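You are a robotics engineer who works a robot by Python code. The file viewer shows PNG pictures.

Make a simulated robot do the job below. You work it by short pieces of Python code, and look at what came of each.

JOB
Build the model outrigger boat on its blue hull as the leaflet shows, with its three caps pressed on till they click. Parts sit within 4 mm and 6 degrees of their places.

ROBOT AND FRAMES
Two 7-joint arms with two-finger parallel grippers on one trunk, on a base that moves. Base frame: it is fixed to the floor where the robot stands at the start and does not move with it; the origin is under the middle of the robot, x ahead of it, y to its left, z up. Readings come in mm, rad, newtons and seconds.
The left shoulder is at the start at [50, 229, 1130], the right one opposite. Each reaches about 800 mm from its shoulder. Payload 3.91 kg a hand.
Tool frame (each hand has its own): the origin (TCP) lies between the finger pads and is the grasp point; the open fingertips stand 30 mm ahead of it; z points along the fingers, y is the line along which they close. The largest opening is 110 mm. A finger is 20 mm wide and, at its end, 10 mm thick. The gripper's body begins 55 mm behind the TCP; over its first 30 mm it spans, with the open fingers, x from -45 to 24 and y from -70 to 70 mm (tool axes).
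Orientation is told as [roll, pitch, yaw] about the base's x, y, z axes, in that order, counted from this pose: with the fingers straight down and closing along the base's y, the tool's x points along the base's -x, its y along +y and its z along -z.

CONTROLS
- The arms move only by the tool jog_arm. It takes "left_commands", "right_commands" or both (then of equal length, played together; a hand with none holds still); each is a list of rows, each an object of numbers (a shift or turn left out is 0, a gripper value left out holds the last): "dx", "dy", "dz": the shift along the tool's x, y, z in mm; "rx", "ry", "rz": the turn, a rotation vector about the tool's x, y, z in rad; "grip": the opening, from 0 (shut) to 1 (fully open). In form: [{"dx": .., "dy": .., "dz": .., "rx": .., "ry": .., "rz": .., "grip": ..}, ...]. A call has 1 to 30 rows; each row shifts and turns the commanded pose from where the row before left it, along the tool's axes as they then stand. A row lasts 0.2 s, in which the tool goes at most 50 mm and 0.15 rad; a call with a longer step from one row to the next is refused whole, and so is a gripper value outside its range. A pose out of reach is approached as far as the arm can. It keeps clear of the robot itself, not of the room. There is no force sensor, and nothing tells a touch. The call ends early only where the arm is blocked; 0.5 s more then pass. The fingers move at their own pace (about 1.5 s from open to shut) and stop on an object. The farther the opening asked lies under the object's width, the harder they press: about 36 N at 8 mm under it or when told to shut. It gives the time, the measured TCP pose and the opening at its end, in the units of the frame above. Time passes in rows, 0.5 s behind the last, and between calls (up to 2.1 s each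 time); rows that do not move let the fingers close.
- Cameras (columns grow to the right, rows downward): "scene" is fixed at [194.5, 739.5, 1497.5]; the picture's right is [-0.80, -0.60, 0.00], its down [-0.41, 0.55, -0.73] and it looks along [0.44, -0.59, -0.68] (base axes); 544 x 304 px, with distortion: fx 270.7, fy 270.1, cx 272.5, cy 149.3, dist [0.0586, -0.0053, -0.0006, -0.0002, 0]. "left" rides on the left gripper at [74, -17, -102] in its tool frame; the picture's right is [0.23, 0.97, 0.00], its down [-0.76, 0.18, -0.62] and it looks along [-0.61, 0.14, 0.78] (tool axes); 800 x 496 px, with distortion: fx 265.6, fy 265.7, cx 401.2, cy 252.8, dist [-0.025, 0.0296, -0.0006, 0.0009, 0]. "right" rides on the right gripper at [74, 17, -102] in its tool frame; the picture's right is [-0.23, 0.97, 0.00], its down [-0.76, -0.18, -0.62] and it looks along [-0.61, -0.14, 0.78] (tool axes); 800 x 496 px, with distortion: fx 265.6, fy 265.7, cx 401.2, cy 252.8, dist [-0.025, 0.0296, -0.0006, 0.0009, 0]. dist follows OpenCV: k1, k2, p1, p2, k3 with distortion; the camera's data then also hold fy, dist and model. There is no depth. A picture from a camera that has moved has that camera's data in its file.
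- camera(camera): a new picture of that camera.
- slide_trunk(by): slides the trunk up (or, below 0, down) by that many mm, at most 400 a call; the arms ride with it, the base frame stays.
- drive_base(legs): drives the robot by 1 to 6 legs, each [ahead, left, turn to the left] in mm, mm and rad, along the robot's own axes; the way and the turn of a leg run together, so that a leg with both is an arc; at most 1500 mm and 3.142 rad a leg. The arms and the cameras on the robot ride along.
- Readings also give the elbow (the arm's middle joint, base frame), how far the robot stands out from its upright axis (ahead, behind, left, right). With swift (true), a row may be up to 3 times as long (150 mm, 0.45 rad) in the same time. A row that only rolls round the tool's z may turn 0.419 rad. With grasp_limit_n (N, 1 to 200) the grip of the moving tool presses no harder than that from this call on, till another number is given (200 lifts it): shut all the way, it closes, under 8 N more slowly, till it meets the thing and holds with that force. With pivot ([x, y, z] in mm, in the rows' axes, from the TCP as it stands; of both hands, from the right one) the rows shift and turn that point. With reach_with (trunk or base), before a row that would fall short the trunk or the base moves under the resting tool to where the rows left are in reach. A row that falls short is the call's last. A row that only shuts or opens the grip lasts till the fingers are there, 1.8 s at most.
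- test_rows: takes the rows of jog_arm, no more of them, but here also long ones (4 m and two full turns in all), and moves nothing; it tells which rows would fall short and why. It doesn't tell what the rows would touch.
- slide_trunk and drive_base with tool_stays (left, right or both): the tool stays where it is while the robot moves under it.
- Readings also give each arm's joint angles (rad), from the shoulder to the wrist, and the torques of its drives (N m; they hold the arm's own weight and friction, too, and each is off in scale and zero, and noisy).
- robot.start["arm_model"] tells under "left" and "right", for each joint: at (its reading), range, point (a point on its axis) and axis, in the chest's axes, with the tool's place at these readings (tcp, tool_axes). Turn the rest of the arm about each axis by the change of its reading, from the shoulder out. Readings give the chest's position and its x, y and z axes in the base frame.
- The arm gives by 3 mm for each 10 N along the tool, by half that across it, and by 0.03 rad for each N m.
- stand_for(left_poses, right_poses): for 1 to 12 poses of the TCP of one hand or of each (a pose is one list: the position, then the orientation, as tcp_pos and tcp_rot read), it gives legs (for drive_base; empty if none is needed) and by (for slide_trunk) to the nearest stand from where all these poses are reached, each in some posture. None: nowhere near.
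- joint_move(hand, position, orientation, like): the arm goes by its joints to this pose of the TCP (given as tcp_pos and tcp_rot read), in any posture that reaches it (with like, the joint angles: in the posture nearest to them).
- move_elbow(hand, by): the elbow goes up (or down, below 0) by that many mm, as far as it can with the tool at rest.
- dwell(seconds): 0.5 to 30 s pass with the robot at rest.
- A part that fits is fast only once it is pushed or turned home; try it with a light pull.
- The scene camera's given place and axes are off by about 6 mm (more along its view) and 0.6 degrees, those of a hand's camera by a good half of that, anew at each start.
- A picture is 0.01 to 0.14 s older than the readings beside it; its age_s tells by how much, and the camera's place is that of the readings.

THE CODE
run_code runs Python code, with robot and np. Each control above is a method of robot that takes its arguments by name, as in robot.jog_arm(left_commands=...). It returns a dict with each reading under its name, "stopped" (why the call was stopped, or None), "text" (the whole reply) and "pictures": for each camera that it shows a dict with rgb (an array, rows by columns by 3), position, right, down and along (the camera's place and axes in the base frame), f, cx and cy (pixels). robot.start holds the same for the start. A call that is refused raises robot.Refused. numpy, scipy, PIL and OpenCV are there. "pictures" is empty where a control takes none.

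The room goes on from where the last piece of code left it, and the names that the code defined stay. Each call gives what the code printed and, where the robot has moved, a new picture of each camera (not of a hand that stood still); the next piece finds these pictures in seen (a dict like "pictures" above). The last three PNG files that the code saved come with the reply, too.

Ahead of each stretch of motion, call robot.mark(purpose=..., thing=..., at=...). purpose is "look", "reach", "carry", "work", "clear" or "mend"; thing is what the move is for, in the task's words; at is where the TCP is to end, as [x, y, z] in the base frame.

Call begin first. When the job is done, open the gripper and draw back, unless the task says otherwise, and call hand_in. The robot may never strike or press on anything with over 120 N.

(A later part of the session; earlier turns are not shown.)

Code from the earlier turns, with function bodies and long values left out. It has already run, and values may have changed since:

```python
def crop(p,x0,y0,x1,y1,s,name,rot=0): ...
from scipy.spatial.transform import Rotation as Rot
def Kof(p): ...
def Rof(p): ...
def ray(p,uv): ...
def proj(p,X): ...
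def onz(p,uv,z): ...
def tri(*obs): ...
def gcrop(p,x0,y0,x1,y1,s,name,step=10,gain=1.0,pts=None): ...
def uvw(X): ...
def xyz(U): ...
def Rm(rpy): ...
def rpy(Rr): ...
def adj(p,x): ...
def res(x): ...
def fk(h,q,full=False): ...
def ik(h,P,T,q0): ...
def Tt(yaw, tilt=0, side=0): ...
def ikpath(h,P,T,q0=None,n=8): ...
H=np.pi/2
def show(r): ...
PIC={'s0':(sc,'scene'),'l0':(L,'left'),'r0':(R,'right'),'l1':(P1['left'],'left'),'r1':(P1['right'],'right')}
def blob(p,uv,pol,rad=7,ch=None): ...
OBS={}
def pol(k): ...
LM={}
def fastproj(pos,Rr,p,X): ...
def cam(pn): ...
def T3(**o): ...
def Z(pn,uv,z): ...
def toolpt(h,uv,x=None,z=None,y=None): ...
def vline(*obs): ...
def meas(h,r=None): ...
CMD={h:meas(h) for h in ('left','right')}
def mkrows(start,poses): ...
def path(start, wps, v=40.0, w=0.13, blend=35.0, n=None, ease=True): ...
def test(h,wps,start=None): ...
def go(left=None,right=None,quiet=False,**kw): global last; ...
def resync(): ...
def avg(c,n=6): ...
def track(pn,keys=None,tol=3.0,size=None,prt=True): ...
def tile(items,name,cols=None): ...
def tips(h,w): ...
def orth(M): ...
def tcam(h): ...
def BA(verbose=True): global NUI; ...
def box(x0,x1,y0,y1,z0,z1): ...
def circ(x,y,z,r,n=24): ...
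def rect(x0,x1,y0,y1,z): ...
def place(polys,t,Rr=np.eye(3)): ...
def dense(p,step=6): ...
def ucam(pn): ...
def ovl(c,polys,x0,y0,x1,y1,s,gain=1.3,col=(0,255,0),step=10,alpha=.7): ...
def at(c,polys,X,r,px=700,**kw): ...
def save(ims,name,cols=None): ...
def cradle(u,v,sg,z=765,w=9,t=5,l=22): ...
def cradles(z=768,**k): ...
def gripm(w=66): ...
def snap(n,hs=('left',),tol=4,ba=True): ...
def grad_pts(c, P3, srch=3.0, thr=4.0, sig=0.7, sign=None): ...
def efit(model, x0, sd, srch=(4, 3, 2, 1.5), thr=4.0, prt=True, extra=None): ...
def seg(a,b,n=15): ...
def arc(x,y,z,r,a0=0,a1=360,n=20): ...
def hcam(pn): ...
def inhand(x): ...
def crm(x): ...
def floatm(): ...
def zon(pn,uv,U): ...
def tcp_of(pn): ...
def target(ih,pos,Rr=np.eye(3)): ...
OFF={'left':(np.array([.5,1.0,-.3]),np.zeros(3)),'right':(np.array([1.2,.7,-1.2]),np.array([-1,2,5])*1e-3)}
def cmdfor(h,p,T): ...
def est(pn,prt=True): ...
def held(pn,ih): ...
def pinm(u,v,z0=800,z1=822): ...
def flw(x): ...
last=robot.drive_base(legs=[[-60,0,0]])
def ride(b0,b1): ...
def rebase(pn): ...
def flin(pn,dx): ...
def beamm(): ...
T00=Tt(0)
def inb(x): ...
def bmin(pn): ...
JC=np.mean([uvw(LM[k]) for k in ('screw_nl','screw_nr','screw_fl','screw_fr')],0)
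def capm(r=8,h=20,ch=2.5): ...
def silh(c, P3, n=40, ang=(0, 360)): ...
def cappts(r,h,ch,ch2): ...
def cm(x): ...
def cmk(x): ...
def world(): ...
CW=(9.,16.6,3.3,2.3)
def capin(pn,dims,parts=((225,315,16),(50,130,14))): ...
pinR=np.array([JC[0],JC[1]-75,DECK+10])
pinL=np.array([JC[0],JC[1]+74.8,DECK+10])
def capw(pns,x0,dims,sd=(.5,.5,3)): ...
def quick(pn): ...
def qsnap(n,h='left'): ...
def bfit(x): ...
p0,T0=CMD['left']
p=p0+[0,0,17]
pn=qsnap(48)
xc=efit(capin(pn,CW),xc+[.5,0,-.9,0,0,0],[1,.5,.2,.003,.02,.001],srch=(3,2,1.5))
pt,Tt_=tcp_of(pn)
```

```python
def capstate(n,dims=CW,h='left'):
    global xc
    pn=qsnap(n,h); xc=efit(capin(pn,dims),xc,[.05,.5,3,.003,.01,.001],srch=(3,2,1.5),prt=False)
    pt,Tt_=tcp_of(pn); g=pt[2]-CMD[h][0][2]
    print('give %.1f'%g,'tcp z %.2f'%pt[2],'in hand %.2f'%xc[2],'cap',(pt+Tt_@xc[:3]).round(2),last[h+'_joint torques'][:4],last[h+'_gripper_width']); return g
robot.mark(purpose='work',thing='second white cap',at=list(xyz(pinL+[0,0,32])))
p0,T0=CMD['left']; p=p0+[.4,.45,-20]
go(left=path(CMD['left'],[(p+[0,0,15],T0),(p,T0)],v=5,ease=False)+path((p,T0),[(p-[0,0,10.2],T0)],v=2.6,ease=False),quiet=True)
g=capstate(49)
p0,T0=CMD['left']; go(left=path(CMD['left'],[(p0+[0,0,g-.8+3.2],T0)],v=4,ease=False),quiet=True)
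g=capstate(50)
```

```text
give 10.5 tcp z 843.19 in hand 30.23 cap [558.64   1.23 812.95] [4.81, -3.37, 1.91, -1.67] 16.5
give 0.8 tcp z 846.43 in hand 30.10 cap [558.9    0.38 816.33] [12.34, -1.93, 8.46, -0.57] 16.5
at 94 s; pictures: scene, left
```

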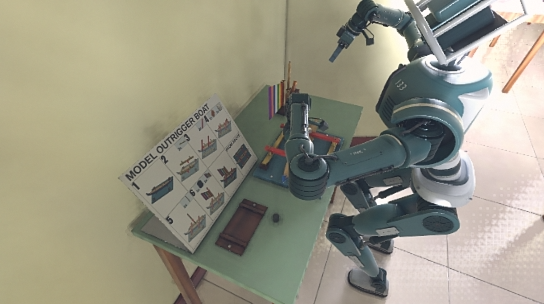

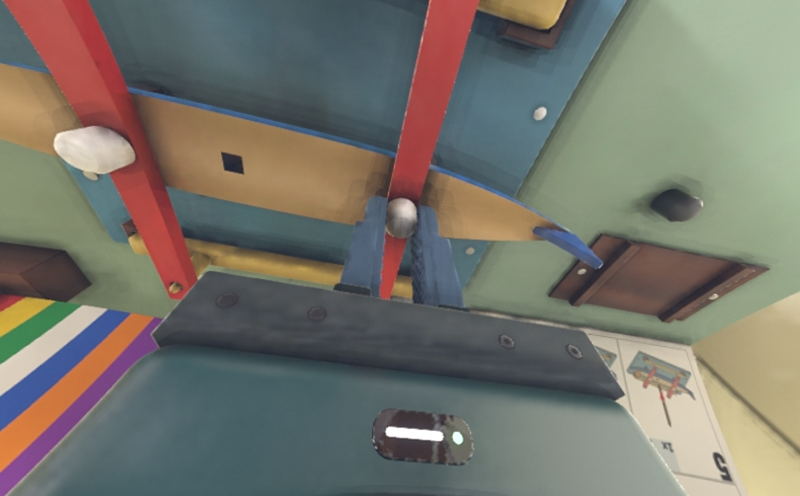

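```python
robot.mark(purpose='mend',thing='second white cap',at=list(xyz(pinL+[0,0,32])))
p0,T0=CMD['left']; zfree=p0[2]
go(left=path(CMD['left'],[(p0+[0,0,15],T0)],v=8,ease=False),quiet=True)
capstate(51)
robot.mark(purpose='work',thing='second white cap',at=list(xyz(pinL+[0,0,32])))
p=p0+[0,.2,-3]
go(left=path(CMD['left'],[(p,T0)],v=5,ease=False)+path((p,T0),[(p-[0,0,10.8],T0)],v=2.7,ease=False)+[(p-[0,0,10.8],T0,None)]*2,quiet=True)
g=capstate(52); zs=CMD['left'][0][2]+g-.7
for i,dz in enumerate((-1.0,.7,1.7)):
    p1=CMD['left'][0].copy(); p1[2]=zs+dz
    go(left=path(CMD['left'],[(p1,T0)],v=3.5,ease=False),quiet=True)
    g=capstate('53_%d'%i)
    if CMD['left'][0][2]+g>zs+.7+1.0: break
```

```text
give 0.7 tcp z 861.34 in hand 30.33 cap [559.27   0.14 831.  ] [12.47, -1.52, 8.41, -1.26] 16.5
give 10.6 tcp z 842.41 in hand 29.56 cap [558.81   1.23 812.84] [4.22, -1.41, 0.25, -1.34] 16.5
give 1.7 tcp z 842.40 in hand 29.56 cap [558.77   1.25 812.84] [10.6, -1.6, 7.48, -0.4] 16.5
give -0.0 tcp z 842.37 in hand 29.57 cap [558.79   1.22 812.79] [12.4, -1.1, 9.2, -0.16] 16.5
give -1.1 tcp z 842.30 in hand 29.58 cap [558.84   1.15 812.71] [13.0, -1.14, 10.49, -0.46] 16.5
at 98 s; pictures: scene, left
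```

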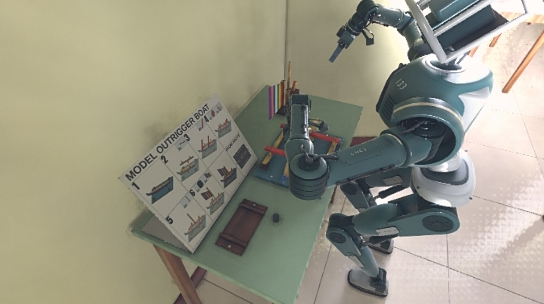

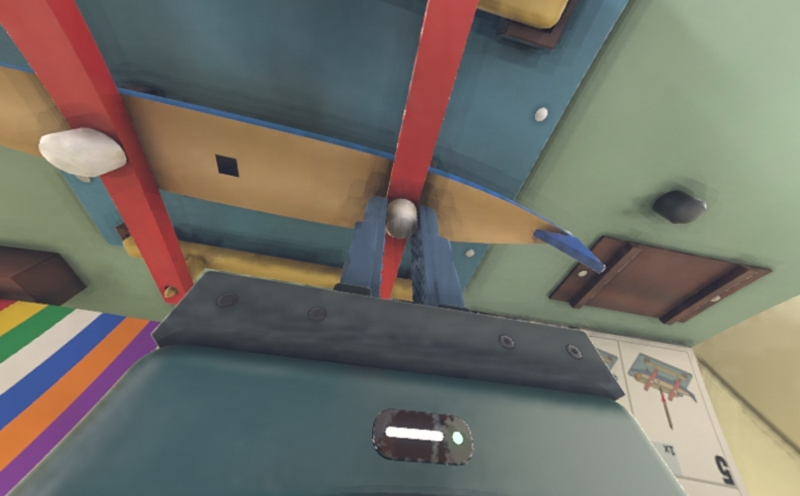

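```python
p1=CMD['left'][0]+[0,0,1.7]
go(left=[(p1,T0,None)],quiet=True)
g=capstate(54)
```

```text
give 0.8 tcp z 845.88 in hand 29.66 cap [559.05   0.4  816.22] [12.64, -0.36, 8.31, -0.18] 16.5
at 99 s; pictures: scene, left
```

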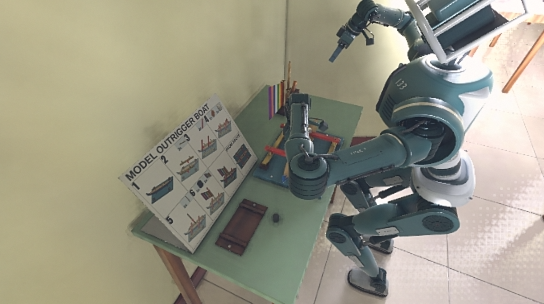

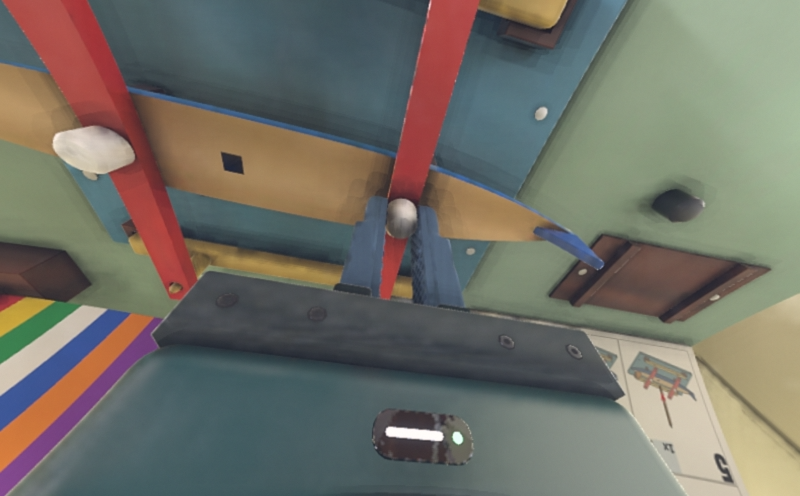

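```python
robot.mark(purpose='mend',thing='second white cap',at=list(xyz(pinL+[0,0,32])))
p0,T0=CMD['left']; seat=842.4-.75
go(left=path(CMD['left'],[(p0+[0,0,14],T0)],v=8,ease=False),quiet=True)
robot.mark(purpose='work',thing='second white cap',at=list(xyz(pinL+[0,0,32])))
p=p0.copy(); p[2]=seat; p[1]+=.3
go(left=path(CMD['left'],[(p,T0)],v=5,ease=False)+path((p,T0),[(p-[0,0,7.8],T0)],v=2.7,ease=False),quiet=True)
g=capstate(55); zs=CMD['left'][0][2]+g-.75
p1=CMD['left'][0].copy(); p1[2]=zs+1.5
go(left=path(CMD['left'],[(p1-[0,0,1.5],T0)],v=3,ease=False)+[(p1,T0,None)],quiet=True)
g=capstate(56)
```

```text
give 8.6 tcp z 842.44 in hand 29.56 cap [558.74   1.37 812.87] [4.71, -1.6, 1.78, -2.25] 16.5
give -0.8 tcp z 842.41 in hand 29.56 cap [558.74   1.23 812.84] [12.81, -1.4, 9.83, -0.09] 16.5
at 102 s; pictures: scene, left
```

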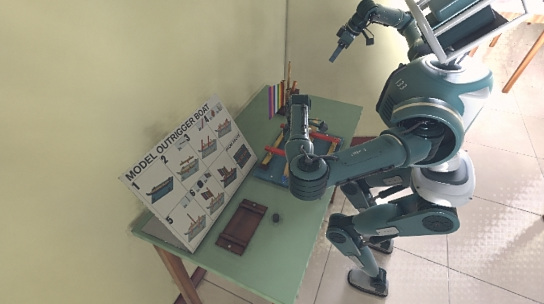

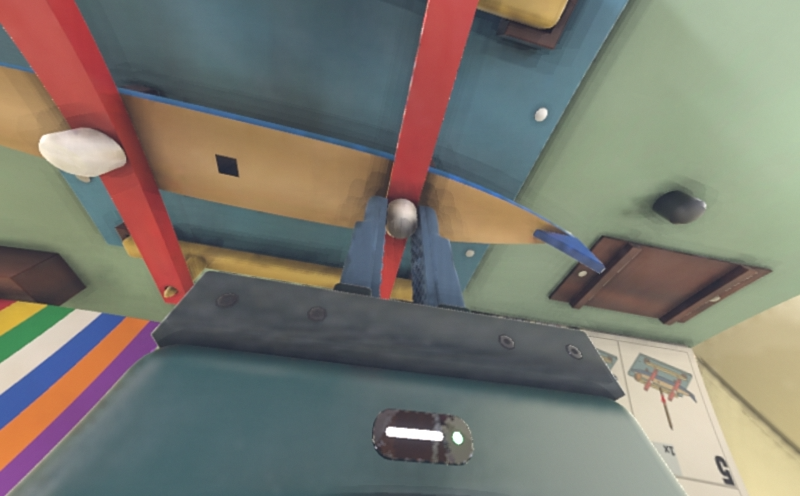

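```python
# add the stand's corners and the sail's corners as landmarks so that the right camera is tied in
NEW={'st_footL':dict(r2=(404.5,192),l2=(225.7,167.3),r1=(325.5,224),l1=(124,160.5),l27=(123.5,255.5),r3=(535.3,53.7)),
     'st_footR':dict(r2=(307,213.3),l2=(96,137.5),r1=(240.5,242.5),l21=(82,240.3),r3=(371.8,98.8))}
for k,d in NEW.items(): print(k,T3(**d))
print('top corner FR',T3(r3=(373,116.7),r14=(386.3,152.7),l2=(75.5,142.5),l21=(49.5,258),r1=(233.5,252)))
print('spike mid near',T3(r3=(379,152),r14=(390.7,183.7),l2=(53,163),l21=(10.5,298),r1=(229,272)))
print('spike top far',T3(r3=(392,161.5),r14=(402,191.5),l2=(63,175),l21=(26,312.7),r1=(236.5,277.3)))
print('spike low near',T3(r3=(378.3,141),r14=(389.5,173),l2=(67.5,159.7),l21=(36.5,283.5),r1=(233.5,265.5)))
print('base L near',T3(r3=(408.3,121.5),r14=(415.7,155.8),l2=(114,162),l21=(105.5,276.5),r1=(256.5,255.3)))
print('base R near',T3(r3=(388.8,126),r14=(399.5,160),l21=(78,272)))
print('base L far',T3(l2=(116.7,169),l21=(109.3,282.7)))
save([ovl('r3',[],440,100,490,185,10,1.1),ovl('l21',[],95,270,185,345,10,1.1)],'a.png')
save([ovl('r3',[],495,80,575,195,8,1.1),ovl('l2',[],10,210,60,245,14,1.1)],'b.png')
```

```text
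st_footL (array([ 724.4, -304.5,  738.7]), [0.6, 0.5, 0.3, 0.7, 0.0, 0.4])
st_footR (array([ 723.7, -503.6,  739.5]), [0.5, 0.8, 0.4, 0.2, 0.7])
top corner FR (array([ 723.8, -503.2,  772.7]), [1.1, 0.3, 1.3, 0.4, 0.2])
spike mid near (array([ 742.9, -504.1,  813.5]), [0.2, 0.5, 0.7, 0.7, 0.3])
spike top far (array([ 754.1, -491.1,  822. ]), [0.3, 0.4, 0.2, 0.5, 1.2])
spike low near (array([ 743.1, -504.3,  793.9]), [0.7, 0.6, 0.5, 0.2, 0.8])
base L near (array([ 743.6, -463. ,  772.2]), [0.5, 0.5, 0.8, 1.1, 0.8])
base R near (array([ 742.9, -488.1,  772.9]), [0.3, 0.4, 0.3])
base L far (array([ 753.9, -462.1,  774.1]), [0.0, 0.0])
at 102 s; pictures: a.png, b.png
```

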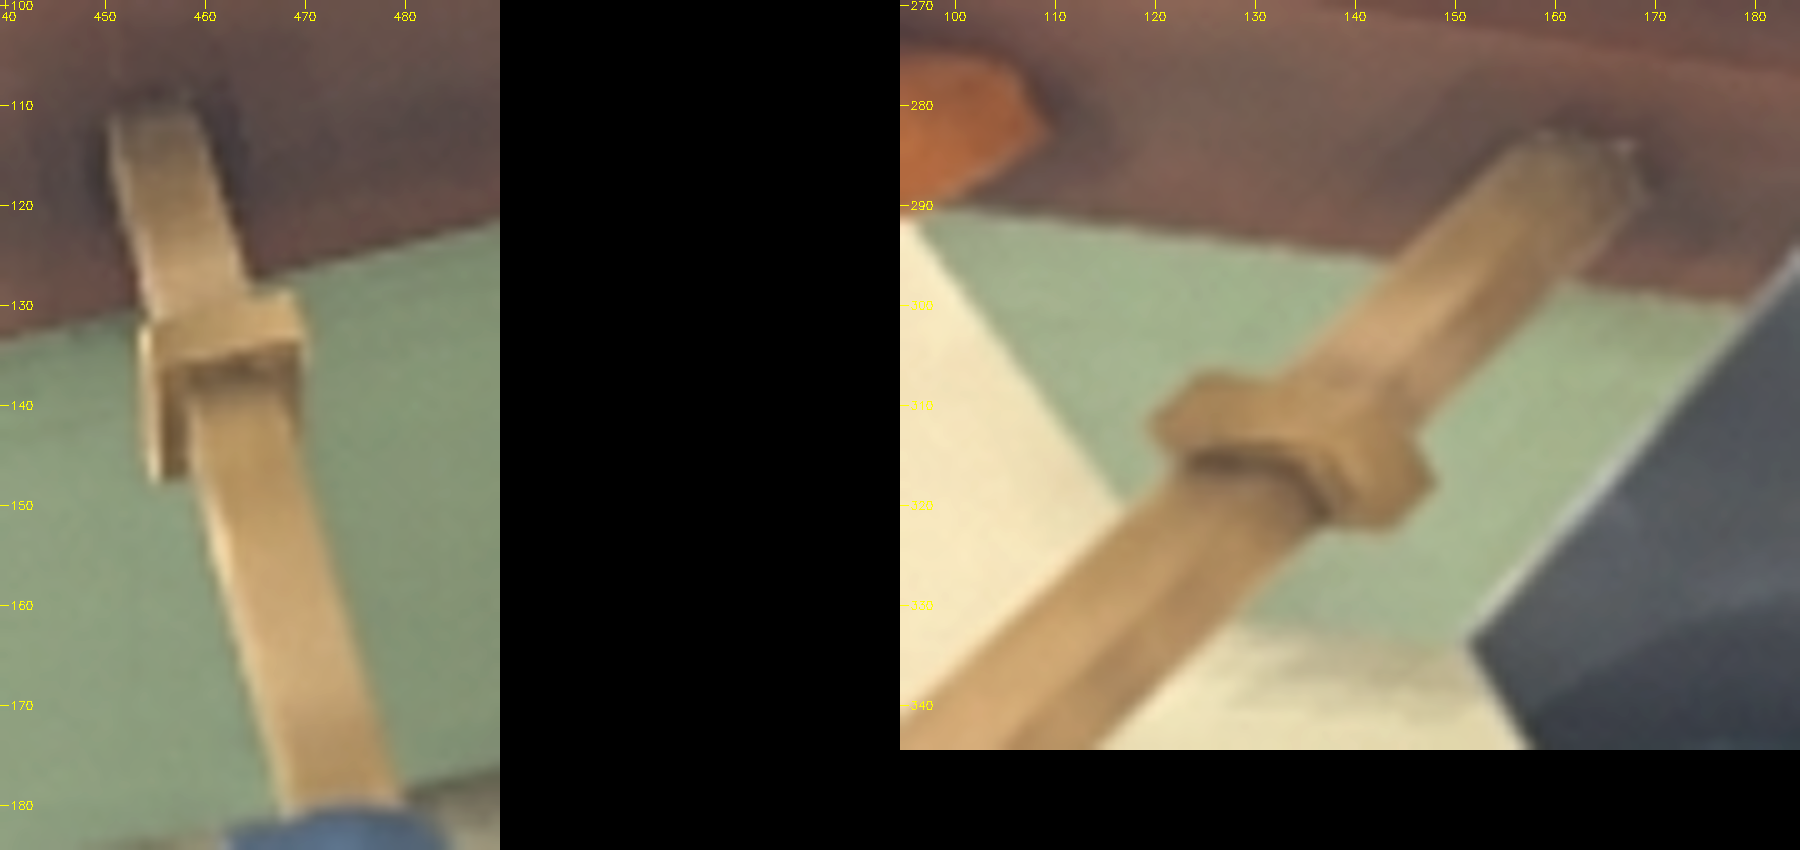

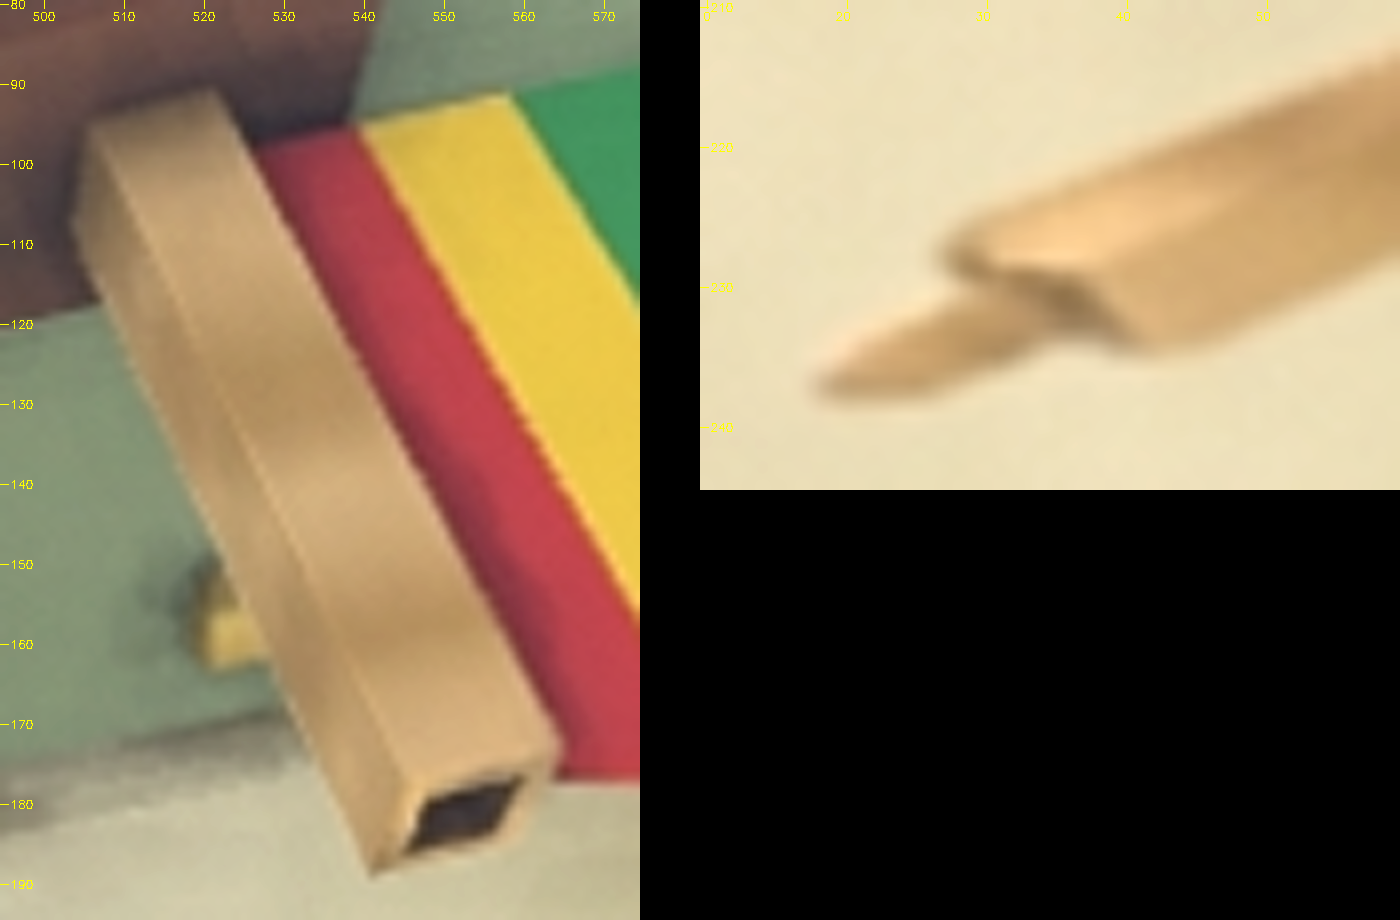

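```python
for k,d in NEW.items(): OBS[k]={pn:np.array(uv,float) for pn,uv in d.items()}
p0,T0=CMD['left']; p0=p0-[0,0,1.5]
TO=Tt(-H,0,.47); tipO=np.array([748.8,-479,786.6]); gO=tipO-30*TO[:,2]; print(TO[:,2],gO)
bow=uvw(LM['sternhole']); 
print(test('right',[((690,-525,965),Tt(-H*.85,.07,.38)),(gO-55*TO[:,2],TO),(gO,TO),(gO+[0,-10,70],TO),((600,-430,930),TO),(bow+gO-[749,-479,773]+[0,0,60],TO),(bow+gO-[749,-479,773],TO)]))
robot.mark(purpose='clear',thing='second white cap',at=list(xyz([528,8,897])))
go(left=[(p0,T0,None),(p0,T0,.34),(p0,T0,None)]+path((p0,T0),[(p0+[0,0,42],T0),((528,8,897),T00)],v=30),quiet=True)
robot.mark(purpose='reach',thing='ornament',at=list(xyz(gO)))
go(right=path(CMD['right'],[((690,-525,965),Tt(-H*.85,.07,.38),.3),(gO-58*TO[:,2],TO)],v=40))
snap(57,('left','right')); est('r57')
orn=[np.array([(u,-463,773),(u,-488,773),(u,-504.3,794),(u,-504.1,813.5),(u,-491,822),(u,-463,773)],float) for u in(743.2,754.3)]
stand=box(724,774,-503.6,-304.5,739,773)
save(ovl('r57',orn+stand,200,0,600,320,4,1.2),'a.png')
```

```text
[ 0.     0.453 -0.892] [ 748.8   -492.587  813.347]
every row is in reach
right at [ 749.8 -516.9  865.3] err [1.  1.9 0.2] rot err [-2.  3.  1.] w 32.8 q [ 1.47  0.83 -1.44  0.97 -1.2   1.52 -1.45] t 108.0
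l57 {'screw_nl': [0.4, 0.9], 'rack_l': [-0.4, 0.2], 'rack_r': [0.1, 0.1], 'sternhole': [2.2, 0.8], 'screw_fr': [1.3, 0.4], 'screw_nr': [2.3, 1.3], 'masthole': [1.2, 0.6]}
r57 {}
offset by camera [ 0.54  1.98 -0.58] [-2.7  0.1  0.1] by reading [1.04 1.93 0.24] [-2.   2.7  1.3]
at 108 s; pictures: scene, right, left, a.png
```

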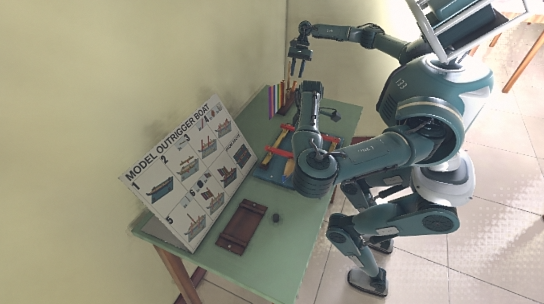

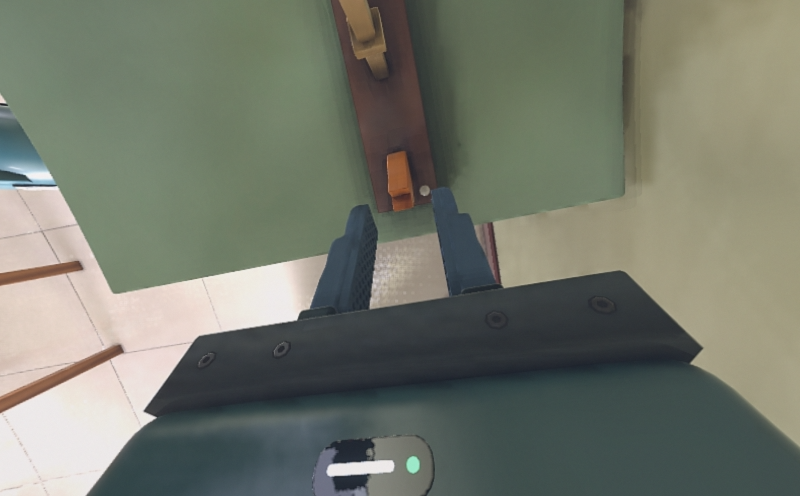

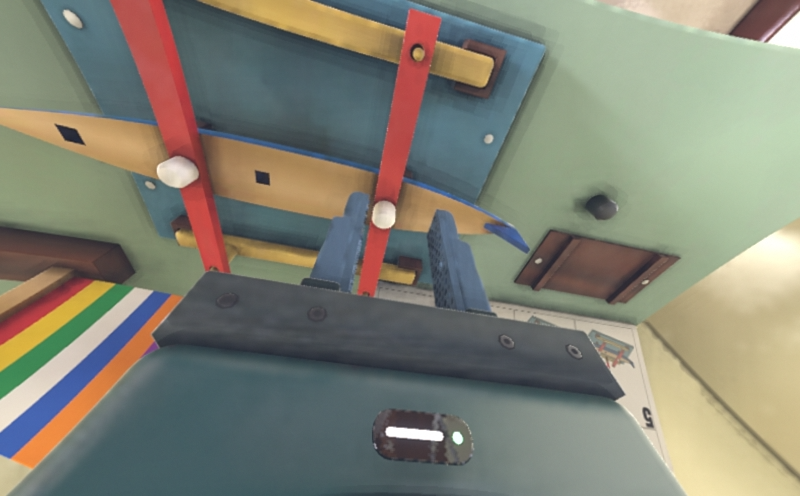

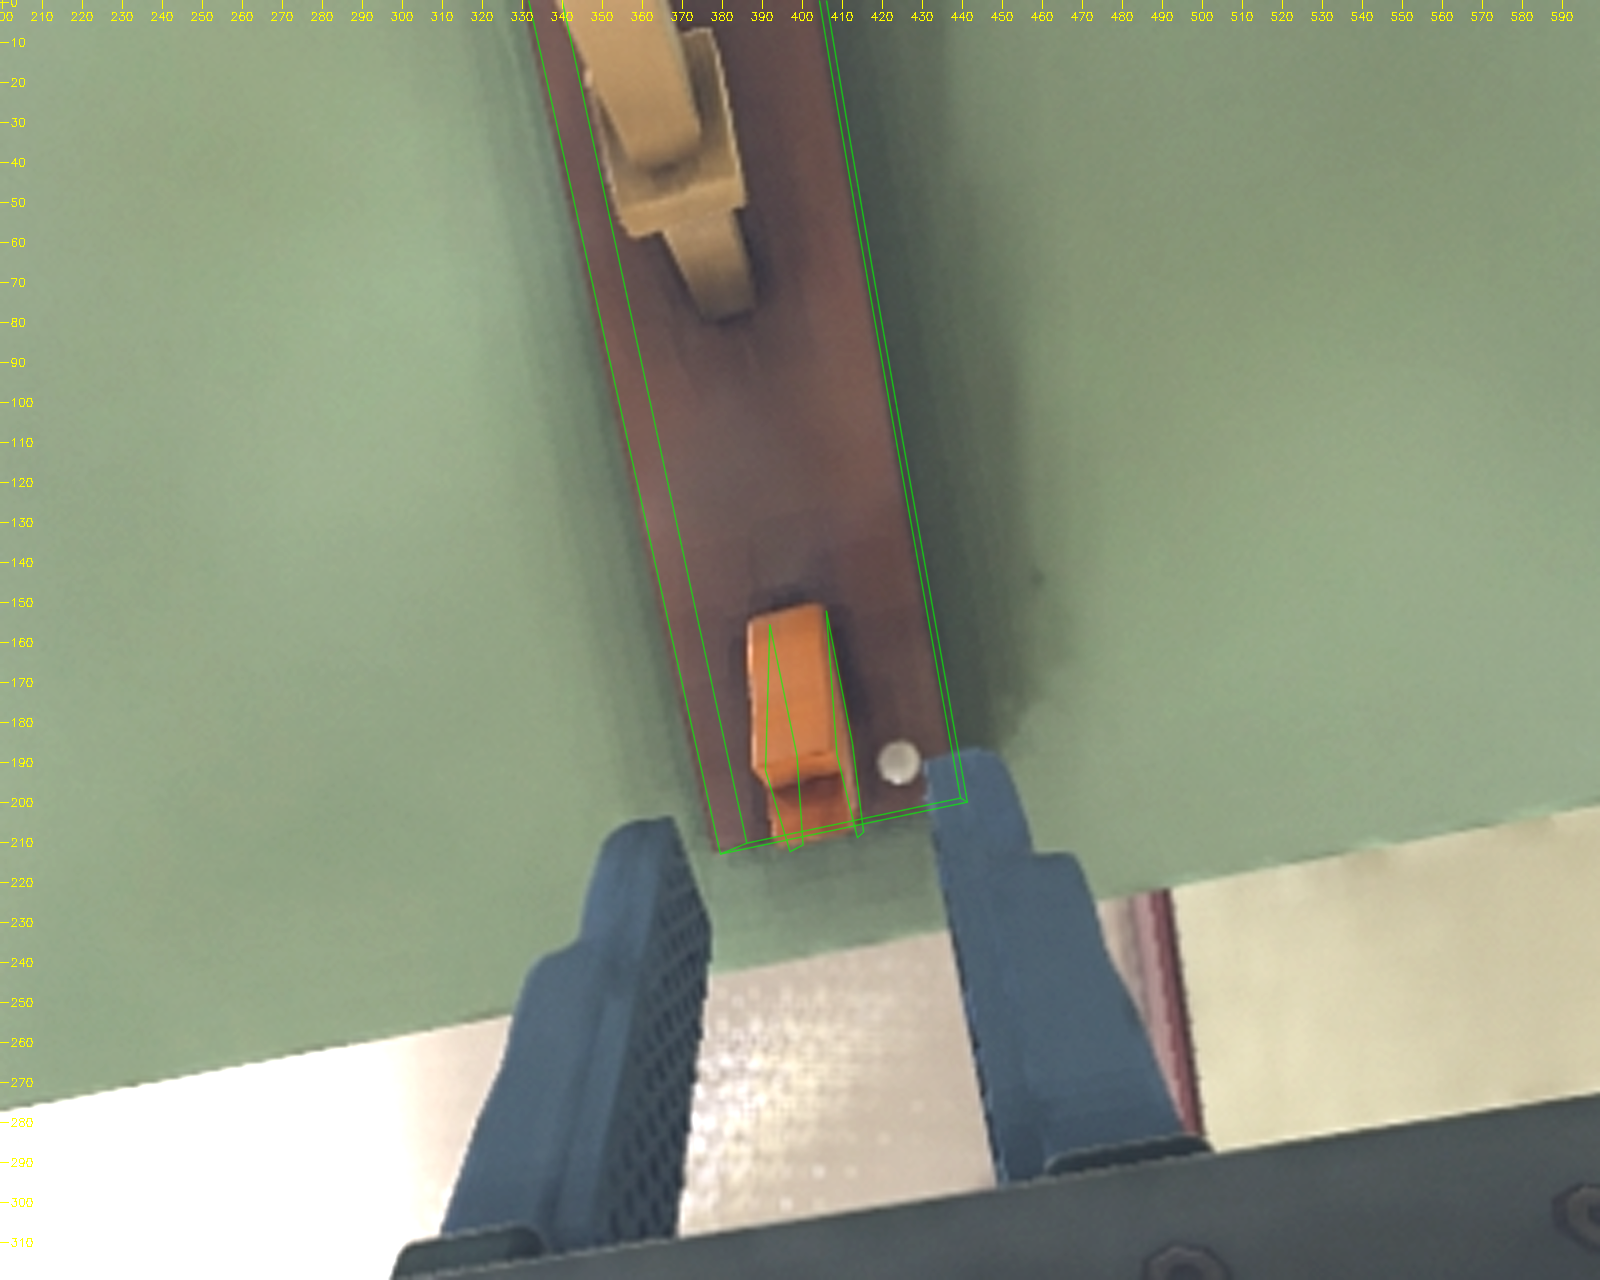

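```python
a,b=Z('r57',(387.3,191.5),822),Z('r57',(408.3,187.5),822); c_,d_=Z('r57',(386.5,154.5),780),Z('r57',(405,150.3),780); print(a,b,c_,d_)
(oa,ra),_=est('r57')
OFF['right']=(oa,np.array([-2.3,1,.5])*1e-3)
uo=(a[0]+b[0]+c_[0]+d_[0])/4; print(uo)
p,T=cmdfor('right',np.array([uo,gO[1],gO[2]]),TO)
go(right=path(CMD['right'],[(p,T,.24)],v=22))
snap(58,('right',),ba=False)
go(right=[(p,T,0.)])
snap(59,('right',),ba=False); est('r59')
save([ovl('r58',[],350,150,470,300,6,1.3),ovl('r59',[],350,150,470,300,6,1.3)],'a.png')
```

```text
[ 741.1 -490.2  822. ] [ 754.1 -490.6  822. ] [ 740.1 -462.4  780. ] [ 754.2 -462.6  780. ]
offset by camera [ 0.54  1.98 -0.58] [-2.7  0.1  0.1] by reading [1.04 1.93 0.24] [-2.   2.7  1.3]
747.375
right at [ 747.6 -494.3  814.9] err [0.7 0.2 1. ] rot err [-4.  2.  1.] w 26.9 q [ 1.39  0.82 -1.48  1.02 -1.19  1.4  -1.44] t 109.2
r58 {}
right at [ 747.1 -493.1  815.6] err [0.3 1.5 1.7] rot err [-3.  0. -0.] w 12.1 q [ 1.39  0.82 -1.48  1.02 -1.19  1.39 -1.43] t 109.9
r59 {}
offset by camera [-1.46  1.69  0.15] [-5.3  0.8  0.2] by reading [0.29 1.47 1.67] [-3.3  0.1 -0.1]
at 110 s; pictures: scene, right, a.png
```

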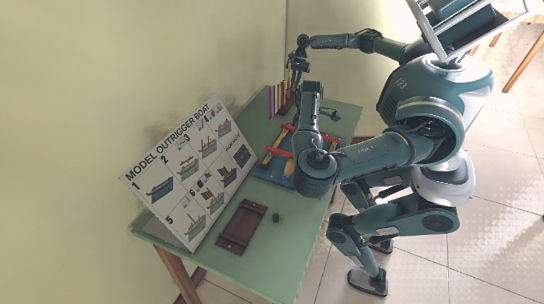

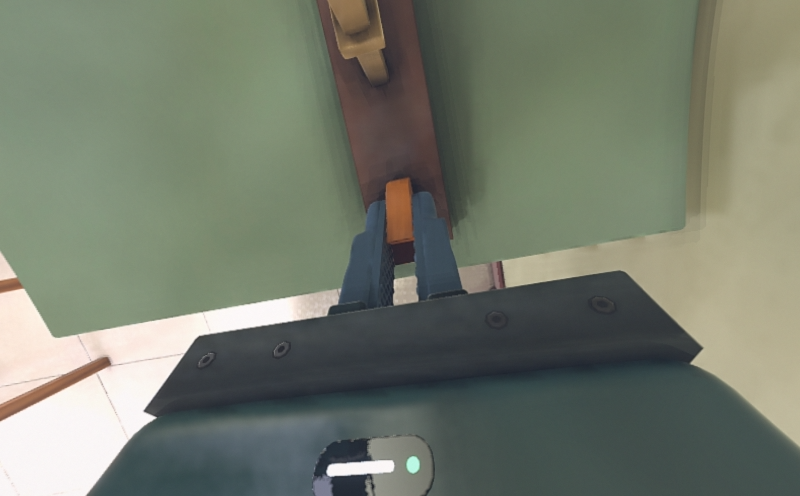

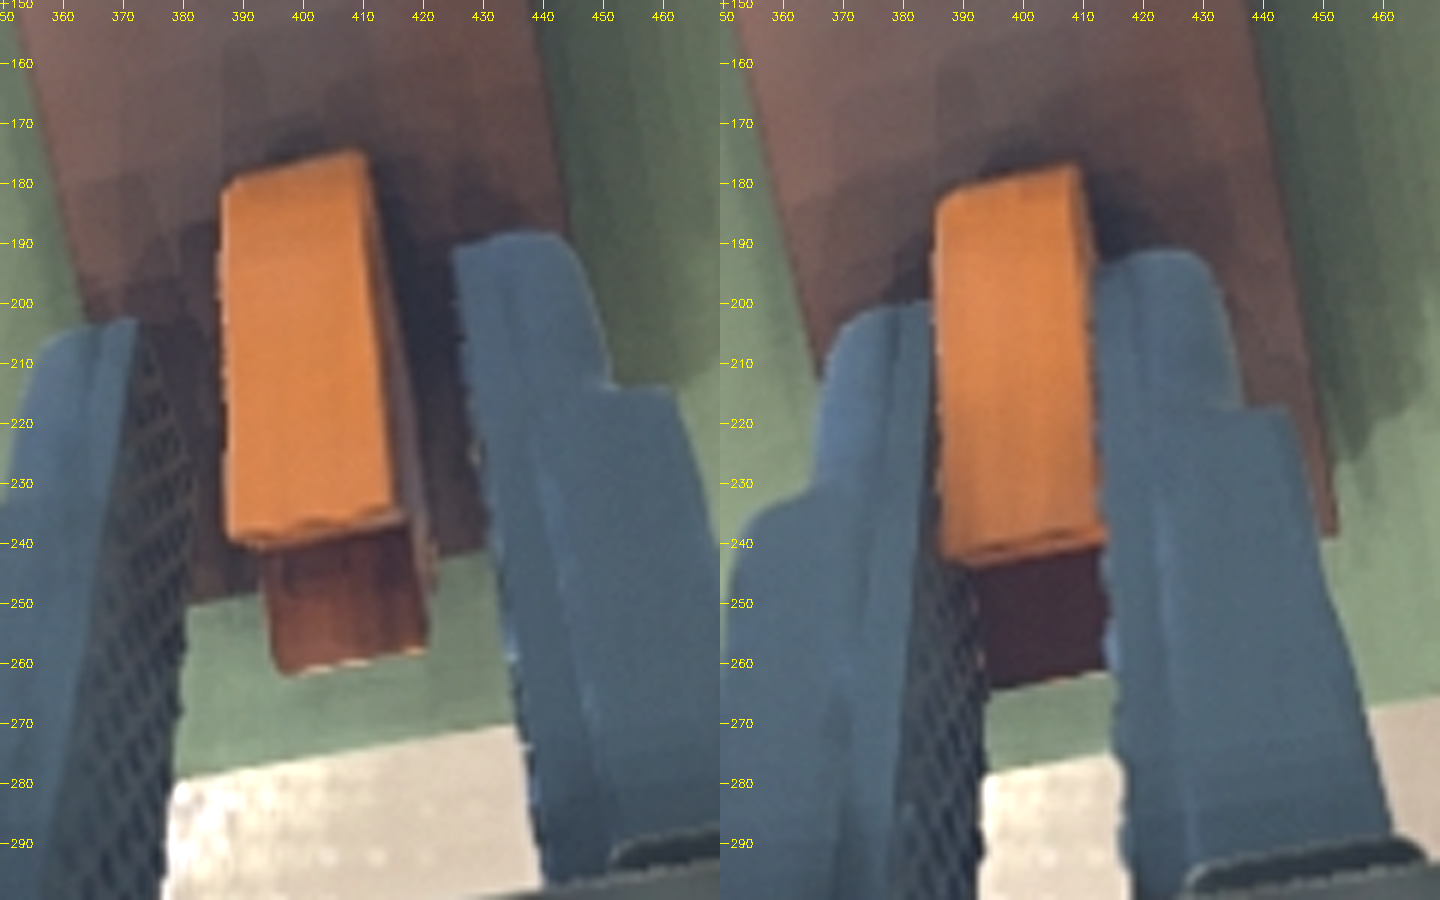

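```python
p0,T0=CMD['right']; pg,Tg=meas('right'); pc_,Tc=tcp_of('r59'); pg=(pg+pc_)/2
rel=pg-np.array([747.8,-479,773]); print(rel)
robot.mark(purpose='carry',thing='ornament',at=list(xyz(bow+rel)))
OFF['right']=(np.array([-.3,1.2,.5]),np.array([-3.5,.5,.2])*1e-3)
p,T=cmdfor('right',bow+rel+[0,0,40],Tc)
pl=path(CMD['right'],[(p0+[0,0,42],T0)],v=14,ease=False)
go(right=pl+path(pl[-1],[(p0+[-10,0,72],T0),((640,-470,900),T),(p+[4,-25,20],T),(p,T)],v=38,blend=40))
snap(60,('right','left')); est('r60')
save(ovl('l60',[],0,80,200,240,8,1.2),'a.png')
```

```text
[ -1.549 -13.994  41.838]
right at [ 559.1 -238.   882.9] err [1.9 0.8 0.3] rot err [ 0.  1. -2.] w 12.1 q [ 1.54  0.78 -1.54  2.09 -1.46  1.13 -0.28] t 113.5
r60 {'screw_fr': [-1.8, -0.0], 'screw_nr': [-1.5, -0.5], 'masthole': [-1.7, 1.4]}
l60 {'screw_nl': [0.3, 0.6], 'rack_l': [-0.4, 0.1], 'rack_r': [-0.2, 0.1], 'sternhole': [2.0, 0.6], 'screw_fr': [1.0, 0.2], 'screw_nr': [1.9, 0.9], 'masthole': [1.0, 0.4]}
offset by camera [ 0.36  1.43 -0.02] [ 1.3  0.2 -2. ] by reading [1.91 0.78 0.33] [ 0.5  0.7 -1.6]
at 113 s; pictures: scene, right, a.png
```

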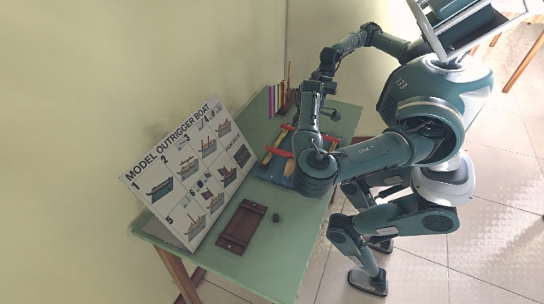

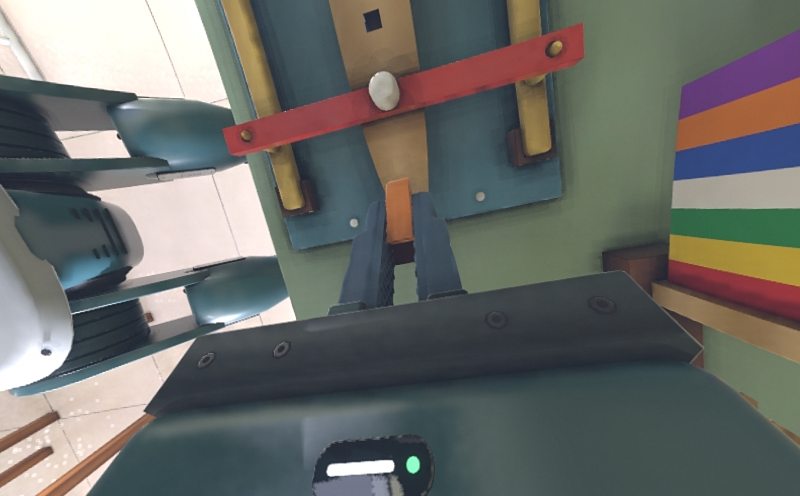

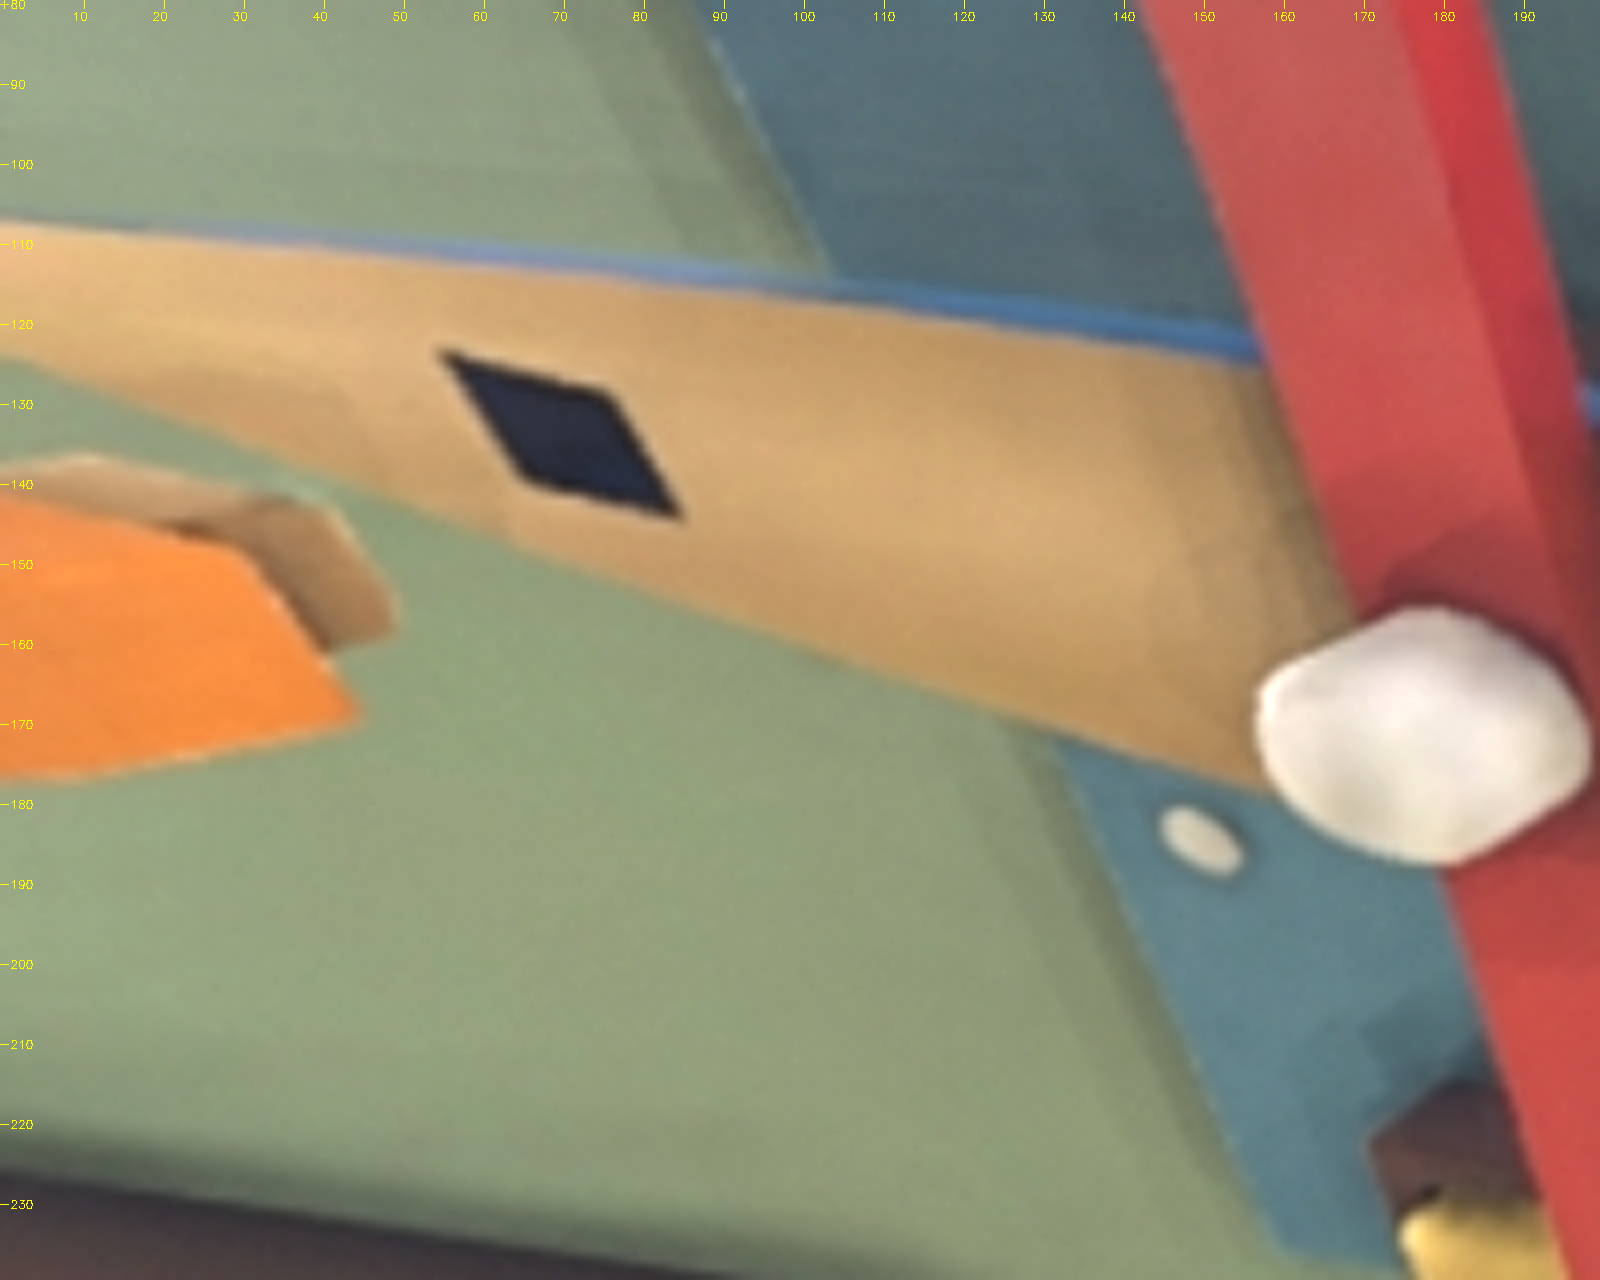

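```python
snap(61,('left','right'))
est('l61');est('r61')
hole=rect(bow[0]-5.5,bow[0]+5.5,bow[1]-5.5,bow[1]+5.5,801)
a=ovl('l61',hole,0,80,130,200,9,gain=1.6)
save([a],'a.png')
save([PIC['l61'][0]['rgb'],PIC['r61'][0]['rgb']],'b.png')
print(tcp_of('r61'), ucam('l61')['position'])
```

```text
l61 {'screw_nl': [0.3, 0.6], 'rack_l': [-0.4, 0.1], 'rack_r': [-0.2, 0.2], 'sternhole': [1.9, 0.6], 'screw_fr': [0.9, 0.2], 'screw_nr': [2.0, 1.0], 'masthole': [0.9, 0.5]}
r61 {'screw_fr': [-1.5, -0.1], 'screw_nr': [-1.3, -0.5], 'masthole': [-1.5, 0.9]}
offset by camera [ 0.73 -0.64  1.87] [ 1.  -0.6  1.7] by reading [-0.37 -1.32  1.1 ] [2.  1.  1.1]
offset by camera [ 0.22  1.45 -0.16] [ 1.3  0.3 -2. ] by reading [1.91 0.78 0.33] [ 0.5  0.7 -1.6]
(array([ 557.412, -237.295,  882.415]), array([[ 0.002,  1.   ,  0.002],
       [ 0.891, -0.003,  0.455],
       [ 0.455,  0.   , -0.891]])) [ 449.842   -9.445 1003.899]
at 113 s; pictures: a.png, b.png
```

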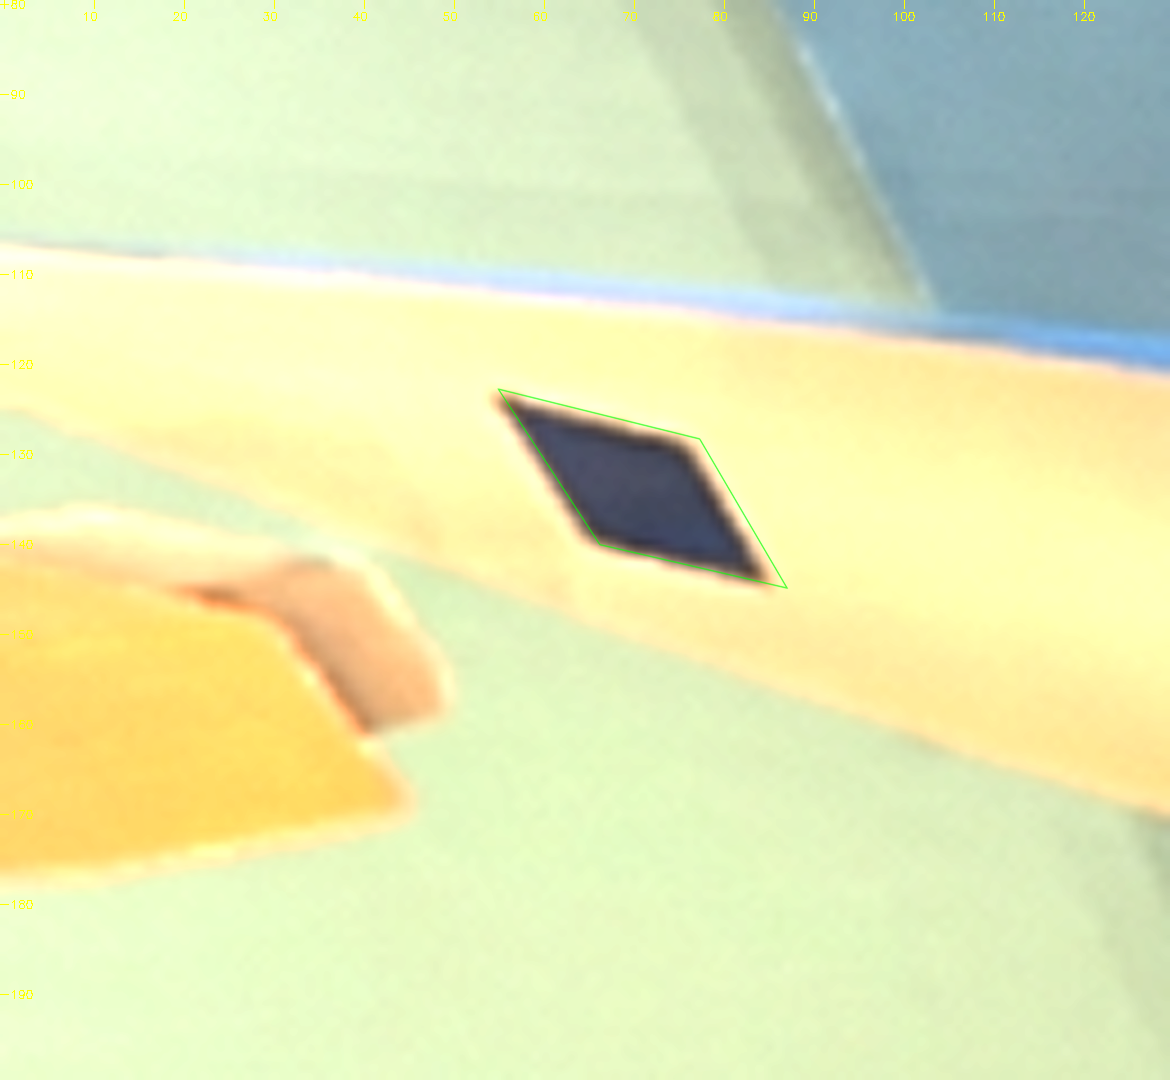

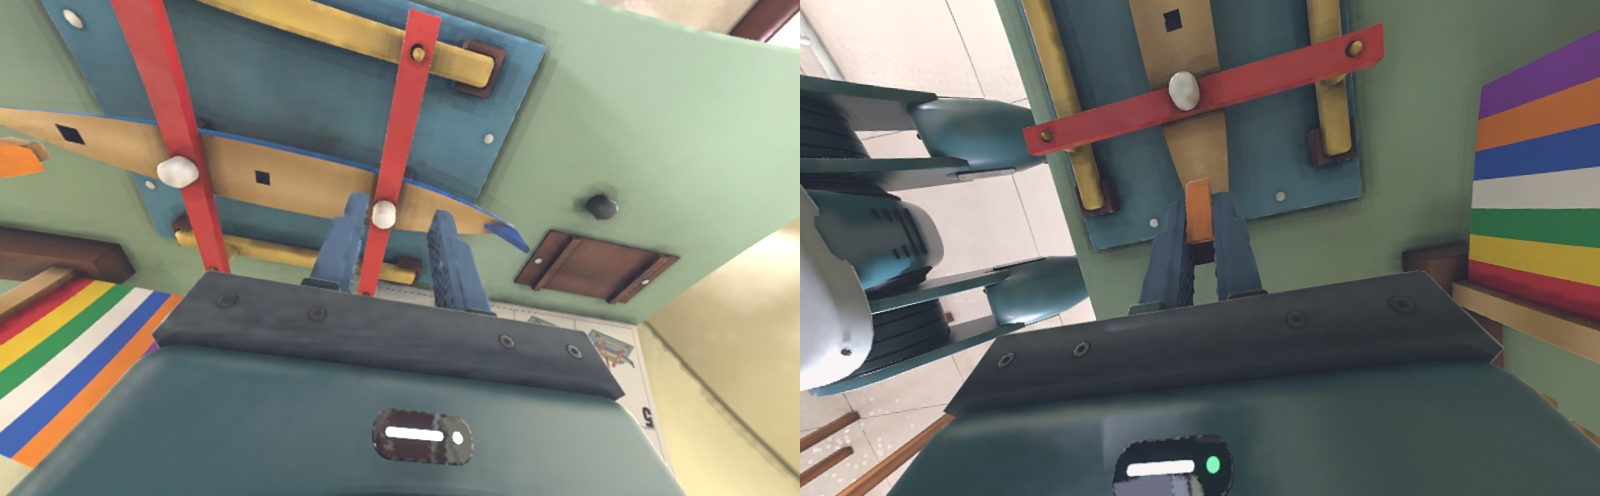

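```python
p,T=tcp_of('r61'); t=p-np.array([-1.5,-14,41.8]); print(t)
polys=hole+[(q,(255,0,0)) for q in box(t[0]-5,t[0]+5,t[1]-5,t[1]+5,t[2]-20,t[2])]+[(q,(0,0,255)) for q in box(t[0]-6.5,t[0]+6.5,t[1]-9,t[1]+16.5,t[2],t[2]+20)]
a=ovl('l61',polys,0,110,100,190,12,gain=1.15)
save([a],'a.png')
save(ovl('l61',[],0,110,100,190,12,gain=1.15),'b.png')
```

```text
[ 558.912 -223.295  840.615]
at 113 s; pictures: a.png, b.png
```

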